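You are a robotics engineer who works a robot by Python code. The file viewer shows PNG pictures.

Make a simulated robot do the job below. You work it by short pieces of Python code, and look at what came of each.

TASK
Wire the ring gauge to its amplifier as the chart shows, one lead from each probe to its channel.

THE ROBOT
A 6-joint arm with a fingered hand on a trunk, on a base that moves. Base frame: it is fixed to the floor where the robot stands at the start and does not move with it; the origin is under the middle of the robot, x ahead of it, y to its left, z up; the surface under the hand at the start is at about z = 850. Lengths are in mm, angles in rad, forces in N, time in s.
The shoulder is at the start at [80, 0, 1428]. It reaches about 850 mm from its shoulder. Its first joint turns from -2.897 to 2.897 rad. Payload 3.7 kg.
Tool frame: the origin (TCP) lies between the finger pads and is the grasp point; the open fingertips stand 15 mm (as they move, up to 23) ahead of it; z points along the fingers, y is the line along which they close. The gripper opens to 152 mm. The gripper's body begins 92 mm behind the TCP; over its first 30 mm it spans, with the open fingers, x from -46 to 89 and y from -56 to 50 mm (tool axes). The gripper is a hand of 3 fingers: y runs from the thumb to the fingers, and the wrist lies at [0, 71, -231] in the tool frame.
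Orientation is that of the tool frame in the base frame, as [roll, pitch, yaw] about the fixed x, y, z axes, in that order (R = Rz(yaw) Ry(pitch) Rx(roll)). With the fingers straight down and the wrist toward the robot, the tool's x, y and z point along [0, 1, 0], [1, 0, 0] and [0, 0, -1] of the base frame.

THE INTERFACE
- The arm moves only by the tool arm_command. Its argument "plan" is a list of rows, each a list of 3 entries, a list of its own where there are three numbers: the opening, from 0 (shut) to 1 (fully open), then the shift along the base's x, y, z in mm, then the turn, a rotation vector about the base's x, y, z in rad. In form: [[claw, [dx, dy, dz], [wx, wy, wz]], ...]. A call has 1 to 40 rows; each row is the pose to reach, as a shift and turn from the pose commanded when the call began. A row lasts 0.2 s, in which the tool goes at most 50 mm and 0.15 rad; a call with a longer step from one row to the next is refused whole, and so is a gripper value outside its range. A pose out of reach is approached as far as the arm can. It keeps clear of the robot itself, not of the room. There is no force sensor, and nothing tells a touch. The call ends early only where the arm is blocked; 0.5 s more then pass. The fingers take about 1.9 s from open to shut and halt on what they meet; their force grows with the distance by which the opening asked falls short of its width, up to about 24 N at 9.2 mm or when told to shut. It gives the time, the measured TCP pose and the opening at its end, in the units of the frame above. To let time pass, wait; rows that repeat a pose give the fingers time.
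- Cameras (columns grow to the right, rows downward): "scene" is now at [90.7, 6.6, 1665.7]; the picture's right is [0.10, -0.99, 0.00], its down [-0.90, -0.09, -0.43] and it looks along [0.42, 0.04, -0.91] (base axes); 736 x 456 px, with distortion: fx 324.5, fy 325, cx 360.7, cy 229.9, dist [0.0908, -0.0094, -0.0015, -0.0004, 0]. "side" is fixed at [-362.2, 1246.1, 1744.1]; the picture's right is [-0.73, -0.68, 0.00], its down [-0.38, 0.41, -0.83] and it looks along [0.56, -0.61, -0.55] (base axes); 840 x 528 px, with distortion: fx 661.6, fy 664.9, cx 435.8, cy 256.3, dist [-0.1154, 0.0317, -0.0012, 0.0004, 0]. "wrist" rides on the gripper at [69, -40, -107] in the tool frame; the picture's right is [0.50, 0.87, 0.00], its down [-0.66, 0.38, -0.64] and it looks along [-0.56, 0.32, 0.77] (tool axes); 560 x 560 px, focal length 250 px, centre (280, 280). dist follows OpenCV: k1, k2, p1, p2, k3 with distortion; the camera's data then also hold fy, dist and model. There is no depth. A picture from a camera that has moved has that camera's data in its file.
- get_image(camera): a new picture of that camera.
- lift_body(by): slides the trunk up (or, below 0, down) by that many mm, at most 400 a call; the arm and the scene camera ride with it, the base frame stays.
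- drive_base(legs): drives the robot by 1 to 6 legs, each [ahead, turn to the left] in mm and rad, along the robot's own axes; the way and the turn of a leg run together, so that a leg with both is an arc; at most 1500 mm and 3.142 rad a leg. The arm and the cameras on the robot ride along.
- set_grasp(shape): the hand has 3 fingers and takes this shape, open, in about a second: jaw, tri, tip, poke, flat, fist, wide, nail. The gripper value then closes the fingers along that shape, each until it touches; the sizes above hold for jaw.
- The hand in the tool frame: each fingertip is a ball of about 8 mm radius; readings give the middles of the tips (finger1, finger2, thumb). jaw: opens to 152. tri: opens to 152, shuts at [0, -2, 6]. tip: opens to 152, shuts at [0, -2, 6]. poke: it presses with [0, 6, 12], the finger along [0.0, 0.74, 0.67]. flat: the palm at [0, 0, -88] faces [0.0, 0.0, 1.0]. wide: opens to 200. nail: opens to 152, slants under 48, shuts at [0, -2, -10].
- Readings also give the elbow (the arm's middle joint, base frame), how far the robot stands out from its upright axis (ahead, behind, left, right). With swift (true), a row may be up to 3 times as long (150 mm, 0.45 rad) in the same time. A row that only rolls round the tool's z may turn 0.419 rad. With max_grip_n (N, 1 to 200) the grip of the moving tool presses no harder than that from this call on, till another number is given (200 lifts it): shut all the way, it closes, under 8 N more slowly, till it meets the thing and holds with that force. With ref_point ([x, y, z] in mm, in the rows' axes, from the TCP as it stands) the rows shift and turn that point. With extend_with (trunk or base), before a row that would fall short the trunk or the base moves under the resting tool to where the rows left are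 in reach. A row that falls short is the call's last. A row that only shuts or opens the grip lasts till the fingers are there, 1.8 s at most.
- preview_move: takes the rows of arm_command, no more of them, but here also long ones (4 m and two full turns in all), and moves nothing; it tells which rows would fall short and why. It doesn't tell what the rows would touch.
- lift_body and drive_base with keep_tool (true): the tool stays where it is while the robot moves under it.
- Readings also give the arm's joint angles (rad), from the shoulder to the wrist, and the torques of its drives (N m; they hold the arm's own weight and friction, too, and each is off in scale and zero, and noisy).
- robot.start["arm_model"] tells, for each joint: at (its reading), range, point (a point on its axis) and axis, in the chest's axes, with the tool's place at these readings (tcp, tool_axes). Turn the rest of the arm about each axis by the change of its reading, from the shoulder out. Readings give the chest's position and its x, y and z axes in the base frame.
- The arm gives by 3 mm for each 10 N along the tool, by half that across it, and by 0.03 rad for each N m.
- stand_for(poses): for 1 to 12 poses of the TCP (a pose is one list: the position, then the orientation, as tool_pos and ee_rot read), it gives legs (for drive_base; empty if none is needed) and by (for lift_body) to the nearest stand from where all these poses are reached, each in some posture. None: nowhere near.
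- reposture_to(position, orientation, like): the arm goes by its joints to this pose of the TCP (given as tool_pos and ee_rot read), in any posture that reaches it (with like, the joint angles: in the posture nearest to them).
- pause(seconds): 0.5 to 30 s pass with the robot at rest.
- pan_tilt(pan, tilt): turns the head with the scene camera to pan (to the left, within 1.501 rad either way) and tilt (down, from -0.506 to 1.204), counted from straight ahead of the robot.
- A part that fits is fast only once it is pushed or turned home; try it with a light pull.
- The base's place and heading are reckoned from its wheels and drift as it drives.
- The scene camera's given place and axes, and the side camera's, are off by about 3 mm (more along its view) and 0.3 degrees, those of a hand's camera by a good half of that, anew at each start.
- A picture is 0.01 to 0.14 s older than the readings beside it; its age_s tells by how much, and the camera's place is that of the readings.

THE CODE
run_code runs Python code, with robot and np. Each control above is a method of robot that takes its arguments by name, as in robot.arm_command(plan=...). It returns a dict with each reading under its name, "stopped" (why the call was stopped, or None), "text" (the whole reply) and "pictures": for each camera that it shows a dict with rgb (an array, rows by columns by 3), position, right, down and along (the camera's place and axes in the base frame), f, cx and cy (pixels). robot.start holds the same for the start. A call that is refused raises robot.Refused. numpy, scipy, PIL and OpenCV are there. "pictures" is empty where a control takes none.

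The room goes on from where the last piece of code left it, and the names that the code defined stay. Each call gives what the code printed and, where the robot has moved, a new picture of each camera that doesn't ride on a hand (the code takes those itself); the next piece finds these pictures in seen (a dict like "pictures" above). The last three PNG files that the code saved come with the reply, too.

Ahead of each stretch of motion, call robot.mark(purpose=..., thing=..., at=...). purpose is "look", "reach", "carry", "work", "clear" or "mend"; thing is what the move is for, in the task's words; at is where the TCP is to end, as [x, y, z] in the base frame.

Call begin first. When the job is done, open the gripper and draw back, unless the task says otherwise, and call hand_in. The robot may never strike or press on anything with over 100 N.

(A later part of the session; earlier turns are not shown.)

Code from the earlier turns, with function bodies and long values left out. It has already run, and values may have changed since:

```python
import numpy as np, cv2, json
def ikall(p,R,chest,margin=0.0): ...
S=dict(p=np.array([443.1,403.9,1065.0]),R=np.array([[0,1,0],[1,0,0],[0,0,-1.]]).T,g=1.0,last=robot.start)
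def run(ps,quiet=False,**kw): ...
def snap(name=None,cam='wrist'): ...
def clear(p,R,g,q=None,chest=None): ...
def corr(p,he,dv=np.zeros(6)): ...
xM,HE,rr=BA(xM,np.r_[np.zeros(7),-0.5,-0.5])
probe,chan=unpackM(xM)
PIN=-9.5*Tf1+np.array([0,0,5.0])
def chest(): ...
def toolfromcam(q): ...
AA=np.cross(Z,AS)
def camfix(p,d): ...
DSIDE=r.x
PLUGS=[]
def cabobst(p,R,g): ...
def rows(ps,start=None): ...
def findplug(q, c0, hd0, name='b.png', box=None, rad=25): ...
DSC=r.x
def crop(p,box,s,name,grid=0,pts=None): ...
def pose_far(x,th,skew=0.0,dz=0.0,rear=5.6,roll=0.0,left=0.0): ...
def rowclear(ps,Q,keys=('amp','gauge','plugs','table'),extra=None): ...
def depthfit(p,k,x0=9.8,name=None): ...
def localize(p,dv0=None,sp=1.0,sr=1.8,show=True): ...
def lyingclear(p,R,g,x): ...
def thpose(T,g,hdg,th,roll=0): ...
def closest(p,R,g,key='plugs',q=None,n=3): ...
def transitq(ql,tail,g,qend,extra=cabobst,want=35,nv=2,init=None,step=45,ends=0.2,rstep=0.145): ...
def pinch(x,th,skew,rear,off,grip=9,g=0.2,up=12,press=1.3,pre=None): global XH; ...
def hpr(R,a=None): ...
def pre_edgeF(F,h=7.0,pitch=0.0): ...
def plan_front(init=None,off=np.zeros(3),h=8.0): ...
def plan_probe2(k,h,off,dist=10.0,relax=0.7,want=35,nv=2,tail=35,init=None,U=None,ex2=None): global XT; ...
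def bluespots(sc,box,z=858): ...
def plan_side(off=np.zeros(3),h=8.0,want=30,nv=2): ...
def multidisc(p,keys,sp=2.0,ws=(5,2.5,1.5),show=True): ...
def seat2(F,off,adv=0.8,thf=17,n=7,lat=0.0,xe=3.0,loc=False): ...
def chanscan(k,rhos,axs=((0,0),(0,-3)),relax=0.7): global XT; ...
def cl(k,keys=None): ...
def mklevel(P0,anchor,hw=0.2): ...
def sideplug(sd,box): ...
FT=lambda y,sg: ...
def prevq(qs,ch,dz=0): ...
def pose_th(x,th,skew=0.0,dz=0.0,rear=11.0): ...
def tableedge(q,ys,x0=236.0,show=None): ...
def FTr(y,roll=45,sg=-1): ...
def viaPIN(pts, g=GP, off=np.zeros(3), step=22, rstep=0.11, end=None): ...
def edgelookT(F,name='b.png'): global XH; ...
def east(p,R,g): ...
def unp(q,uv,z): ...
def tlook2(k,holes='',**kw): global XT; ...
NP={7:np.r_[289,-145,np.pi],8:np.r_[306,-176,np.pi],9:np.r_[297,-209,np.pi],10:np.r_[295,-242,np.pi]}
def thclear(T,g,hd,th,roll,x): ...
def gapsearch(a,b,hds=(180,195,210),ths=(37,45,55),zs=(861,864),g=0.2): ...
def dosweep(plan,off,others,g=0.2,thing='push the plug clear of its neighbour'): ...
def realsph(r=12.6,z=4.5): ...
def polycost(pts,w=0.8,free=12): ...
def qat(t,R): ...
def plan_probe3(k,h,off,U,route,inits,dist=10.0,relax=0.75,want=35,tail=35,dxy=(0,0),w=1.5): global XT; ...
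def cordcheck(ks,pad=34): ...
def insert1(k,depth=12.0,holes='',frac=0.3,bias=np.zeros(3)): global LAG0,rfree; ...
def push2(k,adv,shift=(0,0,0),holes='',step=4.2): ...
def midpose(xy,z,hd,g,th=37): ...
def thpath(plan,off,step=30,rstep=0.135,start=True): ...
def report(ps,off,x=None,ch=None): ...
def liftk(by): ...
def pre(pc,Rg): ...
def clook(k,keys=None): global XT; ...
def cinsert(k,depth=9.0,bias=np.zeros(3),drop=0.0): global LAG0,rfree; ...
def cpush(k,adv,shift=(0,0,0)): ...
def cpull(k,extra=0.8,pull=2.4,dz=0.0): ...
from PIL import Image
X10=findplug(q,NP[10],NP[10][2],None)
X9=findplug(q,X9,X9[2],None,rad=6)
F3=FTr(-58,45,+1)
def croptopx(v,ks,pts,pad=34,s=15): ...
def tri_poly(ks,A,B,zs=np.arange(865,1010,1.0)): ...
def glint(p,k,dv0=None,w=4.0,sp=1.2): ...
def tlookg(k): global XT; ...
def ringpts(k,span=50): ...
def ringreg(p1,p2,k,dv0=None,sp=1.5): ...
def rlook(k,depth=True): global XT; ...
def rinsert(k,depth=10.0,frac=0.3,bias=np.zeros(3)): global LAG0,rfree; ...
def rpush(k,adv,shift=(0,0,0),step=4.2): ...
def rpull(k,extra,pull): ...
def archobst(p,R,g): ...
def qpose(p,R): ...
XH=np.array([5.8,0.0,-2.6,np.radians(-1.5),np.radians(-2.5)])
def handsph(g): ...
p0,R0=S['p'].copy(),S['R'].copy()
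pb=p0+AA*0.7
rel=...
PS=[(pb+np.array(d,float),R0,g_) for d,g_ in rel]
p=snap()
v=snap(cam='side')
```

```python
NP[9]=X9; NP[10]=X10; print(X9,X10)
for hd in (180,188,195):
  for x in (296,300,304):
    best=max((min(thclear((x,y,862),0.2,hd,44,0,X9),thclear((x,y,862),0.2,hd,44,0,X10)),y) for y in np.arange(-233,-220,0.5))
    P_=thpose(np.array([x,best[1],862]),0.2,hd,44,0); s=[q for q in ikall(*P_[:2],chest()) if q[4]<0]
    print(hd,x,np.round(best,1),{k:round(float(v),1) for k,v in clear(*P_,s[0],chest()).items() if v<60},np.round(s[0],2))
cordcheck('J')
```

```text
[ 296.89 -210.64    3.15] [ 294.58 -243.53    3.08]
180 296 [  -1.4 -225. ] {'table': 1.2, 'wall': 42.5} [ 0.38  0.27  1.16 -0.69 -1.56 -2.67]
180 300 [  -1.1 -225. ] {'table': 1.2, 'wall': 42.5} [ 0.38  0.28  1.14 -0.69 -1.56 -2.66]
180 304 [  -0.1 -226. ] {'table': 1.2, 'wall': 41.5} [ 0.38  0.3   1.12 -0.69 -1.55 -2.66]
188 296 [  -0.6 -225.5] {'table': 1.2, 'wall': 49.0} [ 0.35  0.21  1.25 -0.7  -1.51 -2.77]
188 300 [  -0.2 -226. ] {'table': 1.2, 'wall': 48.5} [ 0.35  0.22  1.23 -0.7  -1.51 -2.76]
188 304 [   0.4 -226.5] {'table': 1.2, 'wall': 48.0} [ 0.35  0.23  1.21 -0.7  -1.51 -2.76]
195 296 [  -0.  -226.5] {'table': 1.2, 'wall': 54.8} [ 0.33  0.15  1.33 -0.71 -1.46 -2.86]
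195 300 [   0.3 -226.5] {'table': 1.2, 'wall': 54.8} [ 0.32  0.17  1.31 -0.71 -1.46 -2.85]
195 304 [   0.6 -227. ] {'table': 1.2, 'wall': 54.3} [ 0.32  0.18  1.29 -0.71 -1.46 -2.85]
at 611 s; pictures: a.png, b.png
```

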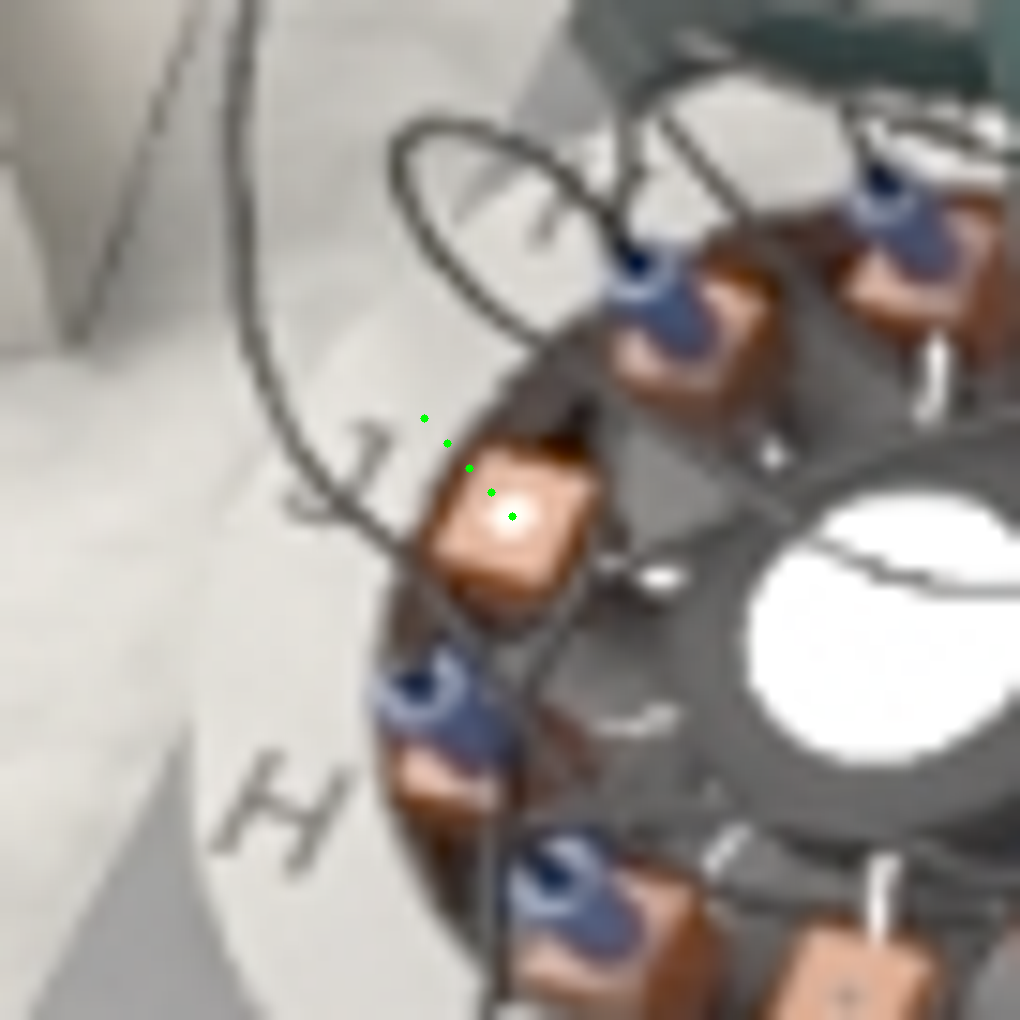

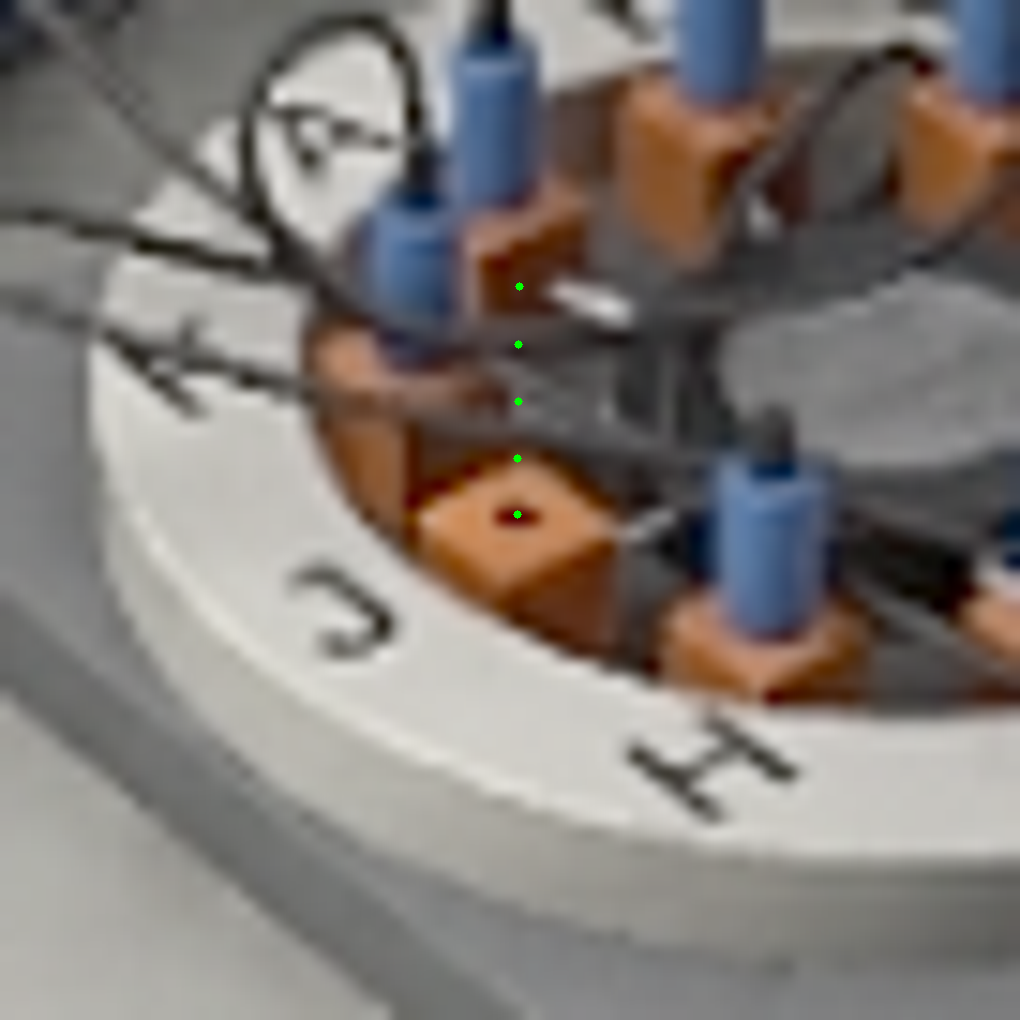

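```python
vs=camfix(snap(cam='scene'),DSC); vd=camfix(snap(cam='side'),DSIDE)
print('ch1 cord'); o1=tri_poly('J',[(238,150),(242,300),(270,400),(320,480),(370,530),(410,560),(450,610),(480,655),(510,720),(505,800),(495,900)],[(0,300),(100,335),(200,368),(300,395),(400,412),(500,428),(600,445),(700,468),(830,520),(950,590)])
print('K loop'); o2=tri_poly('J',[(620,230),(560,170),(480,130),(420,125),(398,165),(420,240),(480,305),(540,345),(620,400),(720,470),(820,545)],[(420,150),(412,70),(380,25),(320,22),(265,70),(250,150),(270,230),(330,295),(420,335),(520,342),(650,320),(800,290),(930,255)])
print(probe['J'],probe['H'],probe['K'])
```

```text
ch1 cord
[210.4 208.5] [[456.0, 429.0, 932.0]]
[210.6 218.5] [[429.0, 421.0, 930.0]]
[212.5 225.2] [[412.0, 411.0, 929.0]]
[215.8 230.5] [[399.0, 401.0, 926.0]]
[219.2 233.8] [[393.0, 392.0, 922.0]]
[221.8 235.8] [[389.0, 385.0, 919.0]]
[224.5 239.2] [[382.0, 378.0, 916.0]]
[226.5 242.2] [[376.0, 372.0, 913.0]]
[228.5 246.5] [[367.0, 366.0, 908.0]]
[228.2 251.8] [[353.0, 364.0, 906.0]]
[227.5 258.5] []
K loop
[235.8 213.8] [[459.0, 372.0, 909.0], [447.0, 360.0, 934.0]]
[231.8 209.8] [[463.0, 378.0, 924.0], [449.0, 365.0, 951.0]]
[226.5 207.2] [[458.0, 383.0, 945.0], [452.0, 376.0, 958.0]]
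[222.5 206.8] [[453.0, 387.0, 956.0]]
[221.  209.5] [[450.0, 394.0, 946.0], [440.0, 383.0, 967.0]]
[222.5 214.5] [[443.0, 394.0, 932.0], [430.0, 380.0, 959.0]]
[226.5 218.8] [[437.0, 386.0, 921.0]]
[230.5 221.5] [[433.0, 377.0, 914.0]]
[235.8 225.2] [[427.0, 364.0, 908.0]]
[242.5 229.8] [[416.0, 344.0, 907.0]]
[249.2 234.8] [[404.0, 323.0, 908.0]]
[408.31 381.96 895.77] [365.48 375.85 895.77] [446.55 361.73 895.77]
at 611 s; pictures: none, as the robot has not moved
```

```python
T9=np.array([299.5,-226.5,882]); pe,Re,_=thpose(T9,0.2,194,44,0)
qe=[q for q in ikall(pe,Re,chest()) if q[4]<0][0]
ps,Q=transitq([],[(pe+[5,10,30],Re),(pe,Re)],0.2,qe)
rowclear(ps,Q,('amp','cab','wall','table'),cabobst)
```

```text
rows 26 min clearance {'table': (21, 25), 'amp': (44, 6), 'wall': (54, 25), 'plugs': (58, 0), 'cab': (26, 0)}
  path (536, 206, 1027) (544, 179, 1040) (544, 153, 1039) (537, 128, 1030) (524, 102, 1016) (505, 74, 1003) (487, 40, 986) (463, 2, 967) (425, -35, 951) (383, -69, 941) (347, -105, 940) (316, -147, 940) (292, -201, 913)
  q range [-0.55  0.    1.39 -0.7  -1.95 -2.93] [ 0.33  0.21  2.    0.05 -1.07  0.83]
   every row is in reach
   amp [48, 45, 45, 46, 45, 44, 44, 46, 52, 62, 74, 88, 99, 99, 99, 99, 99, 99, 99, 99, 99, 99, 99, 99, 99, 99]
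   cab [25, 30, 32, 33, 40, 50, 57, 65, 65, 70, 80, 94, 99, 99, 99, 99, 99, 99, 99, 99, 99, 99, 99, 99, 99, 99]
   wall [99, 99, 99, 99, 99, 99, 99, 99, 99, 99, 99, 99, 99, 99, 99, 99, 99, 99, 99, 99, 99, 99, 99, 81, 59, 53]
   table [99, 99, 99, 99, 99, 99, 99, 99, 99, 99, 99, 99, 99, 99, 91, 84, 77, 72, 69, 68, 67, 68, 68, 64, 40, 21]
at 611 s; pictures: scene, side
```

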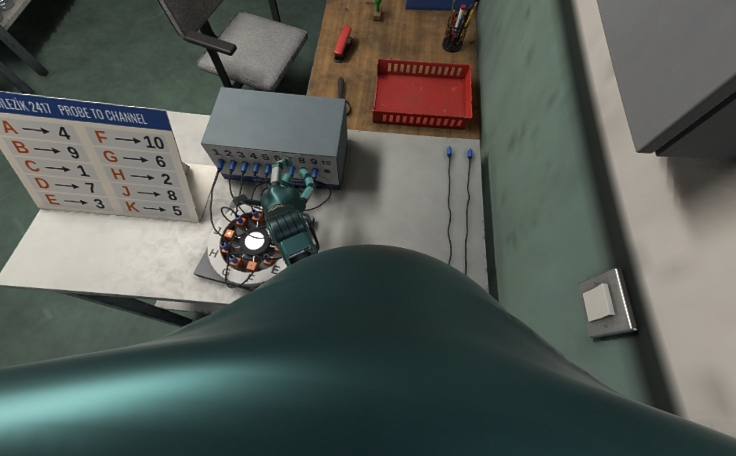

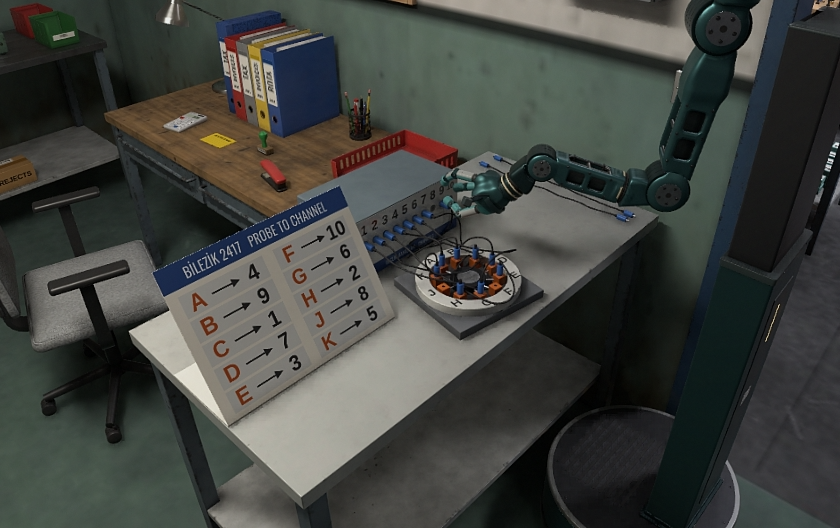

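```python
robot.mark(purpose='reach',thing='plug of the lead for probe J',at=pe.tolist())
r=run(ps)
p=snap(); q=corr(p,HE); cam=toolfromcam(q)[0]; print('cam-cmd',cam-S['p'],'reading-cmd',np.array(r['tool_pos'])-S['p'])
X9n=findplug(q,X9,X9[2],'b.png',rad=8); X10n=findplug(q,X10,X10[2],'a.png',rad=8)
Image.fromarray(p['rgb']).resize((1120,1120),Image.LANCZOS).save('c.png')
```

```text
t 617.0 tcp [ 289.3 -205.1  892.7] err [ 0.36  1.09 -2.02] rot mrad [-0.58 -1.68 -3.84] gap 28.2 q [ 0.33  0.16  1.39 -0.7  -1.53 -2.88] chest 1450.5 stopped None
cam-cmd [ 0.04  1.49 -0.92] reading-cmd [ 0.36  1.09 -2.02]
  plug [ 296.95 -210.02] hd 180.0 (40, 7) 0.105 | free fit [ 297.41 -210.6   858.53] [177.06  -7.72] sd z 2.9
  plug [ 294.48 -242.97] hd 176.2 (105, 29) 0.104 | free fit [ 294.17 -242.88  856.31] [176.18  -0.32] sd z 0.5
at 617 s; pictures: scene, side, b.png, a.png, c.png
```

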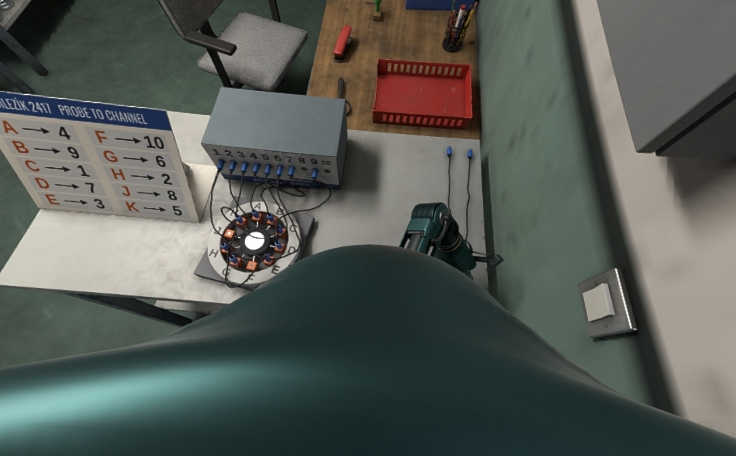

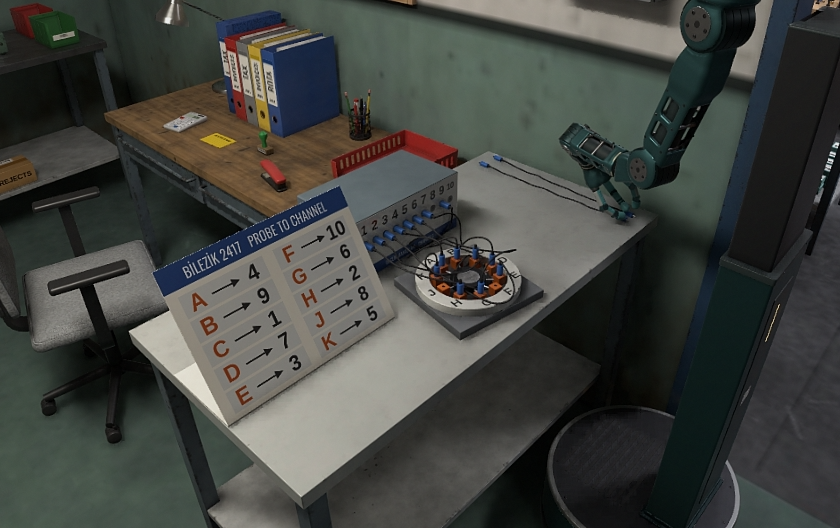

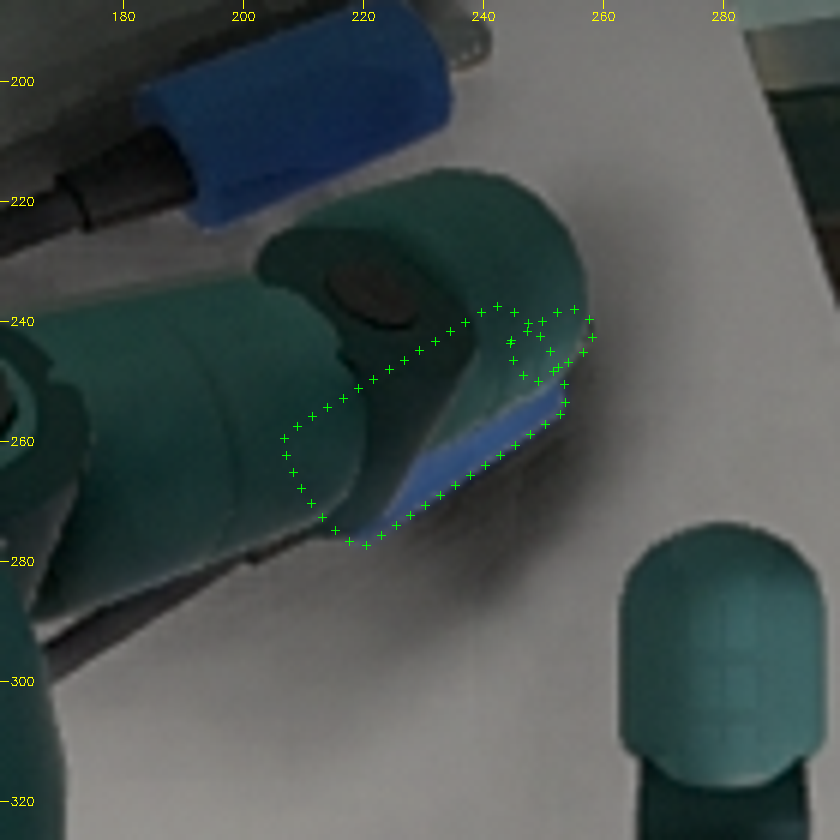

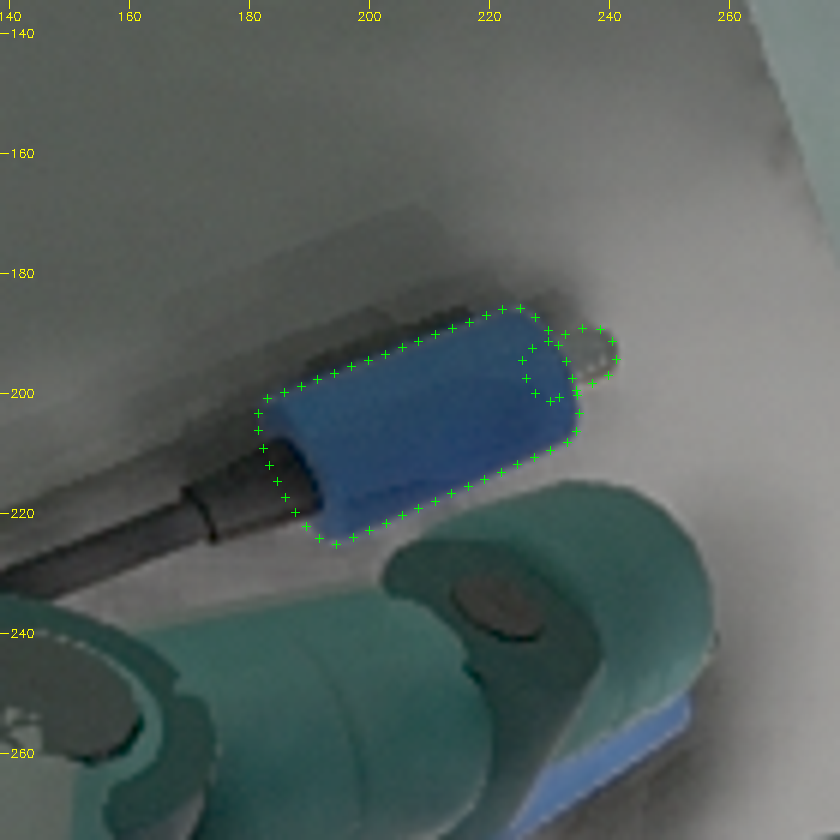

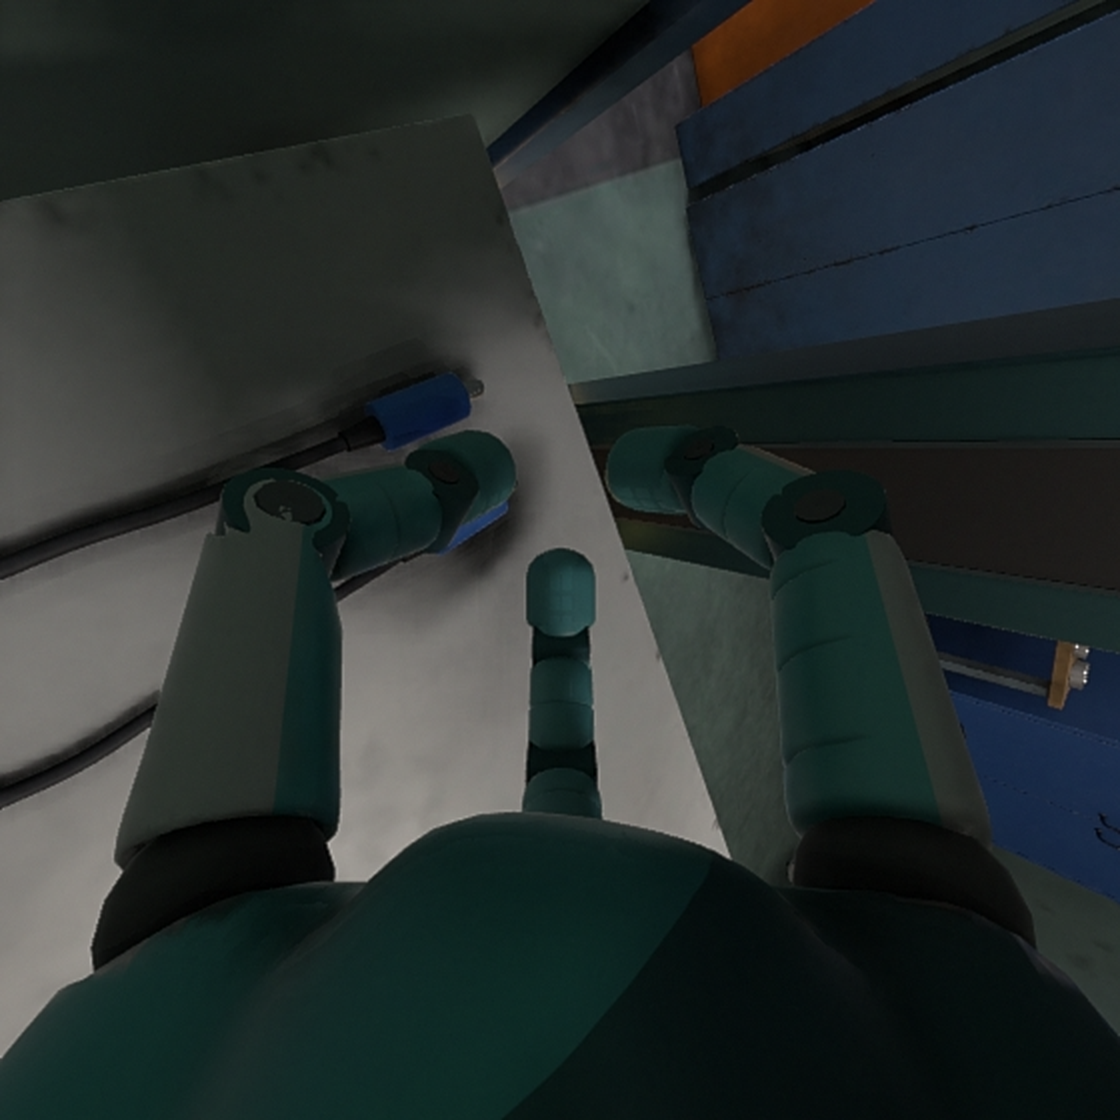

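```python
X9,X10=X9n,X10n; off=np.array([0.2,1.0,-0.8])
plan=[((299.5,-226.6,870),194,44),((299.5,-226.6,862.2),194,44),((299.5,-220,861.8),191,43),((299.5,-211,861.8),185,40.5),((299.5,-202,861.8),179,38),((300,-205.5,862),177,37)]
ps=dosweep(plan,off,[X9,X10])
r=run(ps,max_grip_n=8)
p=snap(); q=corr(p,HE); cam=toolfromcam(q)[0]; print('cam-cmd',cam-S['p'],'reading-cmd',np.array(r['tool_pos'])-S['p'])
XP=findplug(q,X9+[0,22,0],X9[2],'b.png',rad=10); X10=findplug(q,X10,X10[2],None,rad=6)
crop(p,(130,130,400,400),4,'c.png',20)
```

```text
(299.5, -226.6, 870) [np.float64(4.8), np.float64(4.8)] 9.2 [-0.7  -1.5  -2.86]
(299.5, -226.6, 862.2) [np.float64(1.1), np.float64(0.0)] 1.4 [-0.71 -1.47 -2.84]
(299.5, -220, 861.8) [np.float64(-5.2), np.float64(4.6)] 1.0 [-0.71 -1.51 -2.79]
(299.5, -211, 861.8) [np.float64(-11.4), np.float64(10.8)] 1.0 [-0.72 -1.57 -2.69]
(299.5, -202, 861.8) [np.float64(-8.7), np.float64(16.6)] 1.0 [-0.71 -1.62 -2.59]
(300, -205.5, 862) [np.float64(-9.9), np.float64(13.0)] 1.2 [-0.71 -1.61 -2.57]
t 618.8 tcp [ 297.5 -184.   875.2] err [ 0.27  0.08 -0.87] rot mrad [ 4.52 -1.06 -3.3 ] gap 28.2 q [ 0.33  0.4   0.88 -0.7  -1.61 -2.57] chest 1450.5 stopped None
cam-cmd [ 0.82 -0.11 -2.88] reading-cmd [ 0.27  0.08 -0.87]
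  plug [ 299.68 -191.54] hd 169.8 (64, 36) 0.162 | free fit [ 297.81 -189.61  854.09] [169.55  -0.39] sd z 0.8
  plug [ 295.45 -243.79] hd 176.6 (133, 16) 0.212 | free fit [ 294.03 -243.56  855.04] [176.62  -1.35] sd z 0.3
at 619 s; pictures: scene, side, b.png, c.png
```

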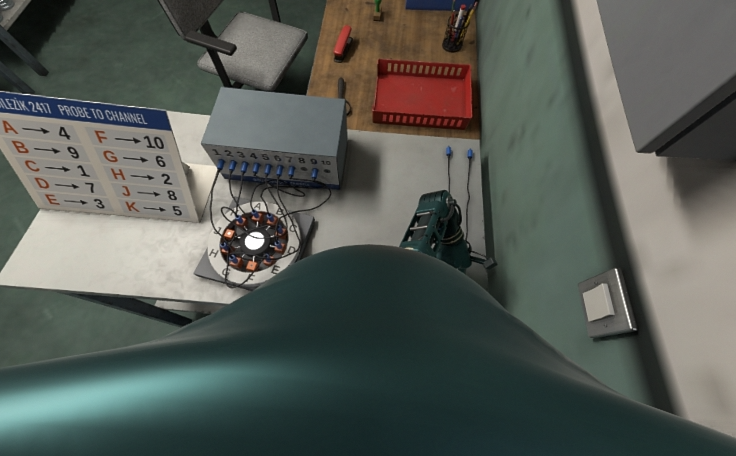

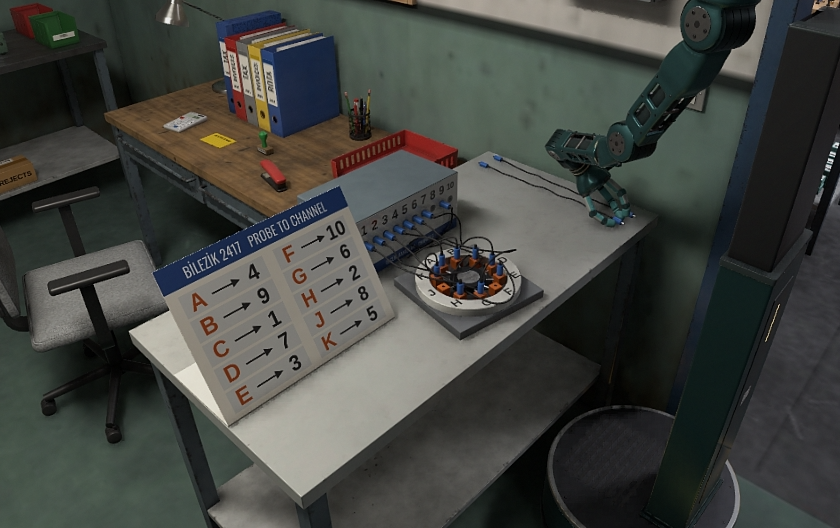

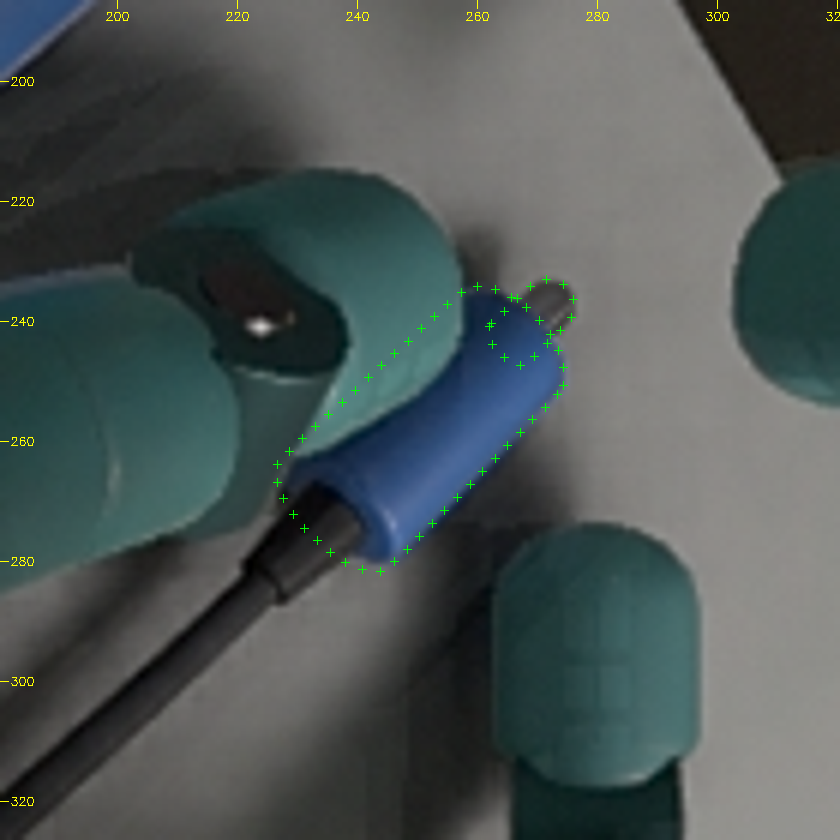

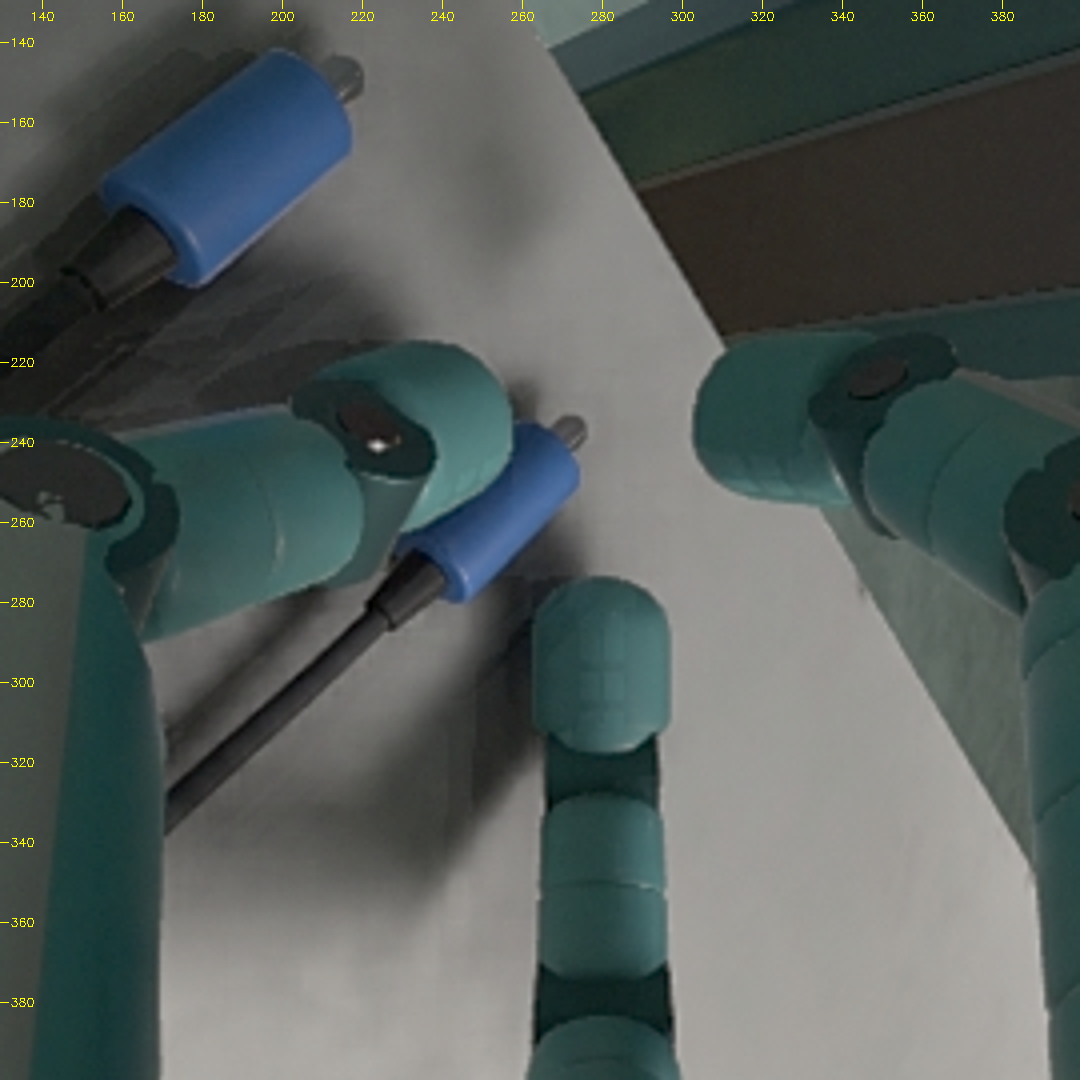

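```python
q=corr(p,HE,np.array([0,0,1.9,0,0,0.])); XP=findplug(q,XP,XP[2],None,rad=4); _=findplug(q,X10,X10[2],None,rad=4)
cam=toolfromcam(q)[0]; print(cam-S['p'])
for sk in (0,2,4):
    pg,Rg=pose_far(XP,37,sk,0,9.7); s=[q_ for q_ in ikall(pg,Rg,chest()) if q_[4]<0]; print(sk,round(lyingclear(pg,Rg,0.19,X10n),1),{k:round(float(v),1) for k,v in clear(pg,Rg,0.19,s[0],chest()).items() if v<60},np.round(s[0],2))
```

```text
plug [ 298.45 -190.28] hd 169.7 (63, 32) 0.123 | free fit [ 297.81 -189.6   855.98] [169.51  -0.41] sd z 0.8
  plug [ 294.09 -243.58] hd 176.7 (131, 18) 0.174 | free fit [ 294.01 -243.56  856.92] [176.63  -1.33] sd z 0.3
[ 0.82 -0.11 -0.98]
0 2.2 {'table': -3.4, 'wall': 44.3} [ 0.39  0.49  0.7  -0.68 -1.58 -2.46]
2 3.1 {'table': -3.4, 'wall': 46.0} [ 0.37  0.47  0.73 -0.69 -1.58 -2.48]
4 4.2 {'table': -3.4, 'wall': 47.9} [ 0.36  0.46  0.77 -0.7  -1.58 -2.51]
at 619 s; pictures: none, as the robot has not moved
```

```python
off=np.array([0.6,0.0,-0.4])
pinch(XP+[0,-0.4,0],37,2,9.8,off,grip=8,g=0.2,up=9,press=2.5)
print(XH,np.degrees(XH[3:]))
```

```text
t 621.1 tcp [ 300.9 -190.4  877. ] err [ 1.46  0.63 -0.3 ] rot mrad [ 2.07  1.78 -2.06] gap 17.3 q [ 0.38  0.46  0.79 -0.69 -1.61 -2.5 ] chest 1450.5 stopped None
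[[10.1, 6.3, 4.4], [-13.5, 8.3, 4.7], [0.2, -14.6, 5.3]]
  plug [ 5.56 -0.02 -2.6 ] [-1.59 -1.34] (49, 21) 0.083 | at tip plane: t -12.5 s 0.2 from rear 5.8 tilt to z 35.7
  along, up [5.6 2.5]
[ 5.56 -0.02 -2.6  -0.03 -0.02] [-1.59 -1.34]
at 621 s; pictures: scene, side, c.png, b.png
```

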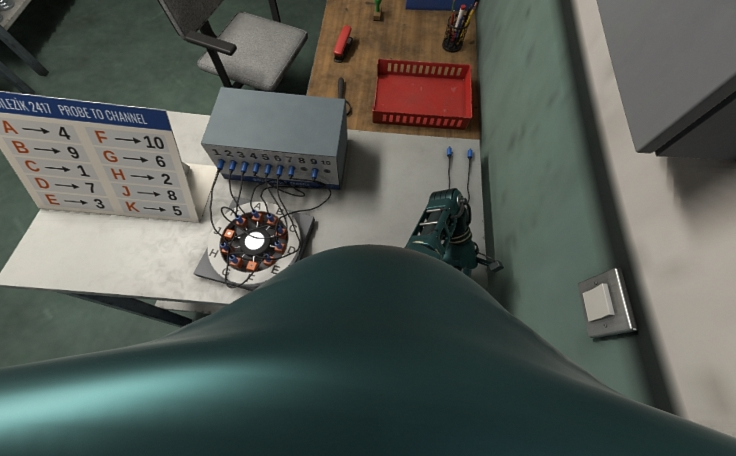

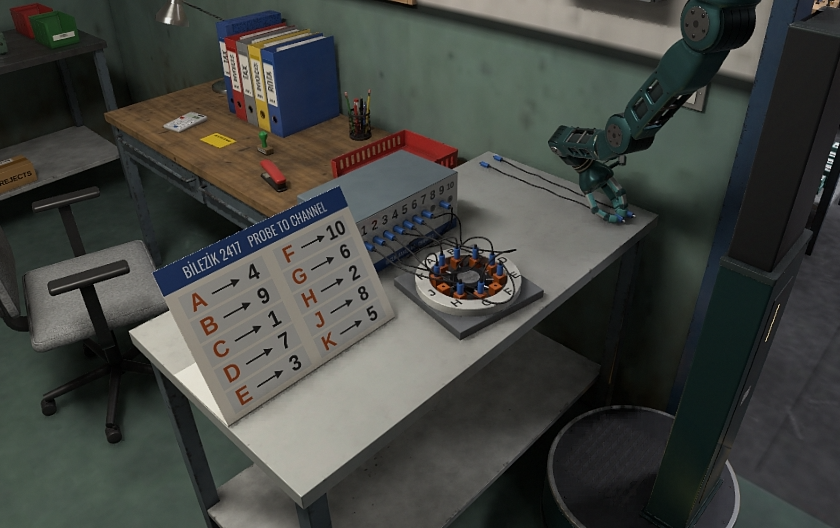

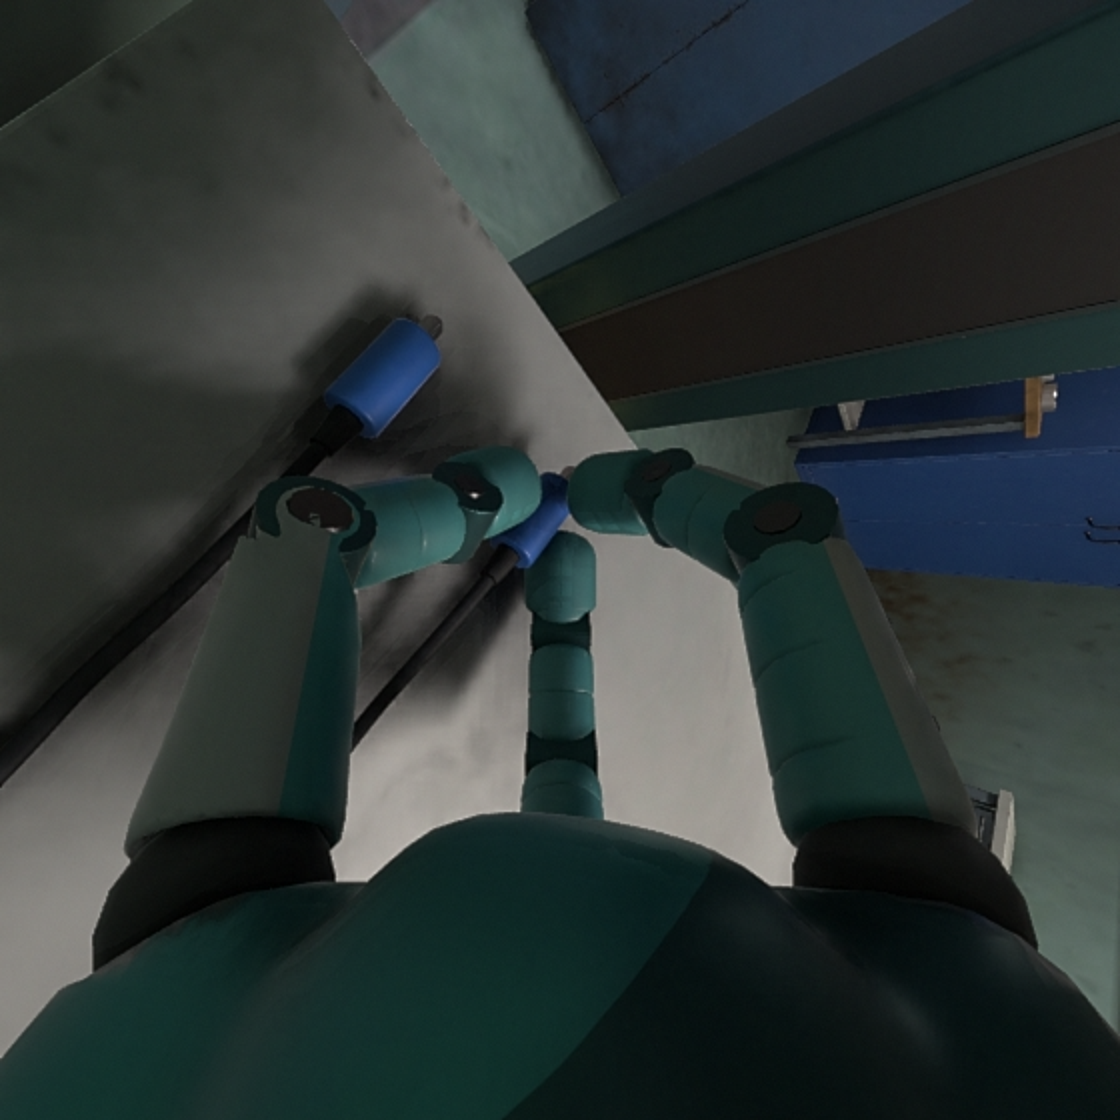

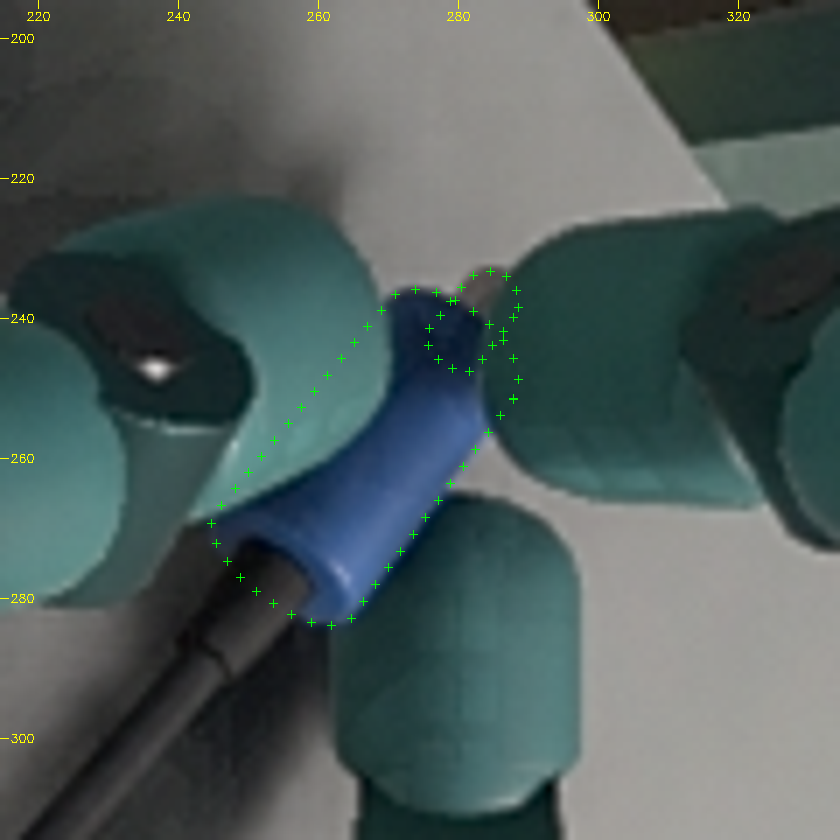

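```python
pe,Re=pre_edgeF(F3,6,0); print(pe,hpr(Re),pe+Re@PIN, hpr(S['R']),S['p']+S['R']@PIN)
off=np.array([1.5,0.6,0.0])
ps=viaPIN([((289,-160,879),163,0,7),((272,-116,884),152,0,17),((256,-86,882),136,0,28),((243,-67,878),120,0,35),((233,-54,873),105,0,40)],off=off,end=(pe,Re),rstep=0.125)
report(ps,off,X10n); print(robot.preview_move(plan=rows(ps))['text'].split('\n')[0])
```

```text
[218.65 -45.49 868.49] (np.float64(92.06707453305853), np.float64(0.17412189430521985), np.float64(44.978344574760065)) [226.2  -46.97 861.  ] (np.float64(171.71430115435044), np.float64(-2.086046687250212e-15), np.float64(1.9112512299588327e-15)) [ 301.15 -191.27  866.7 ]
[ 295. -195.  872.] 169 0.06 {'table': 11.3} 20.2 [ 0.86 -0.65 -1.66 -2.52]
[ 286. -176.  878.] 164 0.06 {} 27.5 [ 0.97 -0.57 -1.75 -2.54]
[ 277. -157.  881.] 159 0.06 {} 35.8 [ 1.06 -0.49 -1.82 -2.54]
[ 269. -136.  882.] 155 0.06 {} 48.6 [ 1.15 -0.4  -1.88 -2.52]
[ 262. -121.  881.] 150 0.06 {} 58.2 [ 1.22 -0.32 -1.92 -2.5 ]
[ 255. -109.  880.] 144 0.06 {} 58.0 [ 1.27 -0.24 -1.94 -2.47]
[249. -98. 878.] 139 0.06 {} 56.4 [ 1.32 -0.16 -1.95 -2.44]
[243. -89. 876.] 133 0.06 {'table': 13.0} 56.4 [ 1.37 -0.09 -1.95 -2.4 ]
[238. -80. 874.] 127 0.06 {'table': 9.4} 60.6 [ 1.42 -0.03 -1.95 -2.37]
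[233. -72. 872.] 120 0.06 {'table': 6.0} 66.8 [ 1.47  0.03 -1.94 -2.33]
[228. -65. 870.] 114 0.06 {'table': 7.1} 73.7 [ 1.51  0.08 -1.92 -2.3 ]
[224. -58. 867.] 108 0.06 {'table': 8.1} 82.2 [ 1.55  0.13 -1.9  -2.27]
[220. -53. 863.] 101 0.06 {'table': 6.9} 92.2 [ 1.58  0.17 -1.86 -2.26]
[217. -48. 857.] 95 0.06 {'table': 5.7} 103.0 [ 1.59  0.21 -1.81 -2.26]
[216. -46. 853.] 92 0.06 {'table': 6.0} 108.8 [ 1.59  0.23 -1.78 -2.27]
every row is in reach
at 621 s; pictures: scene, side
```

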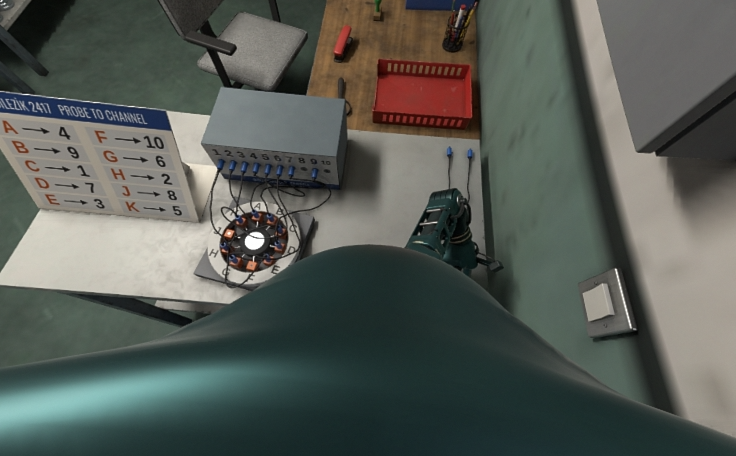

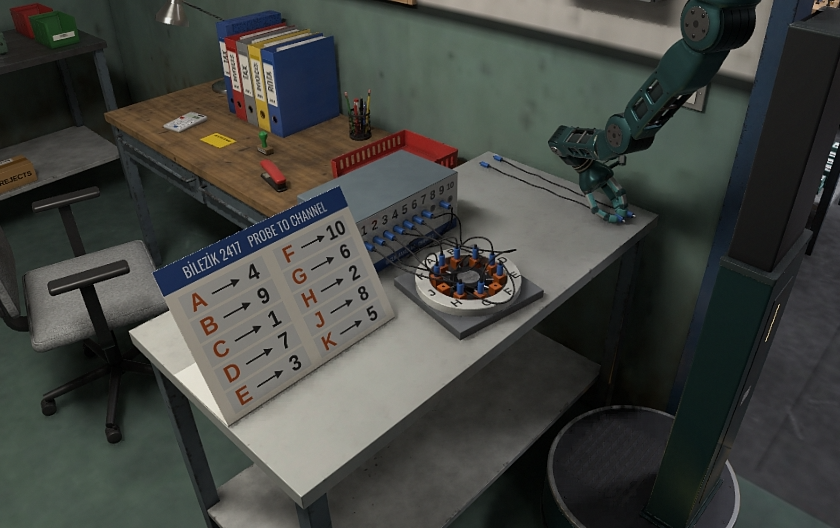

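```python
robot.mark(purpose='carry',thing='plug of the lead for probe J',at=pe.tolist())
r=run(ps); q,offc=edgelookT(F3); print(XH,np.degrees(XH[3:]))
```

```text
t 624.6 tcp [218.1 -47.7 868. ] err [ 0.95 -1.61 -0.49] rot mrad [3.86 1.66 3.3 ] gap 15.7 q [ 1.25 -0.19  1.58  0.23 -1.78 -2.27] chest 1450.5 stopped None
  plug [ 6.51 -0.46 -3.39] [-0.18  4.72] (22, 34) 0.132 | at tip plane: t -14.7 s -0.4 from rear 3.4 tilt to z 41.7
[[9.0, 5.0, 4.4], [-12.6, 8.8, 5.1], [0.2, -14.6, 5.3]] [6.2 3.9]
plug centre rel edge: along 15.3 up 12.6 lat -0.0 axis up 6.2 lat 1.3 tcp-cmd [ 0.97 -1.75  0.2 ] reading-cmd [ 0.95 -1.61 -0.49]
[ 6.51 -0.46 -3.39 -0.    0.08] [-0.18  4.72]
at 625 s; pictures: scene, side, b.png, a.png
```

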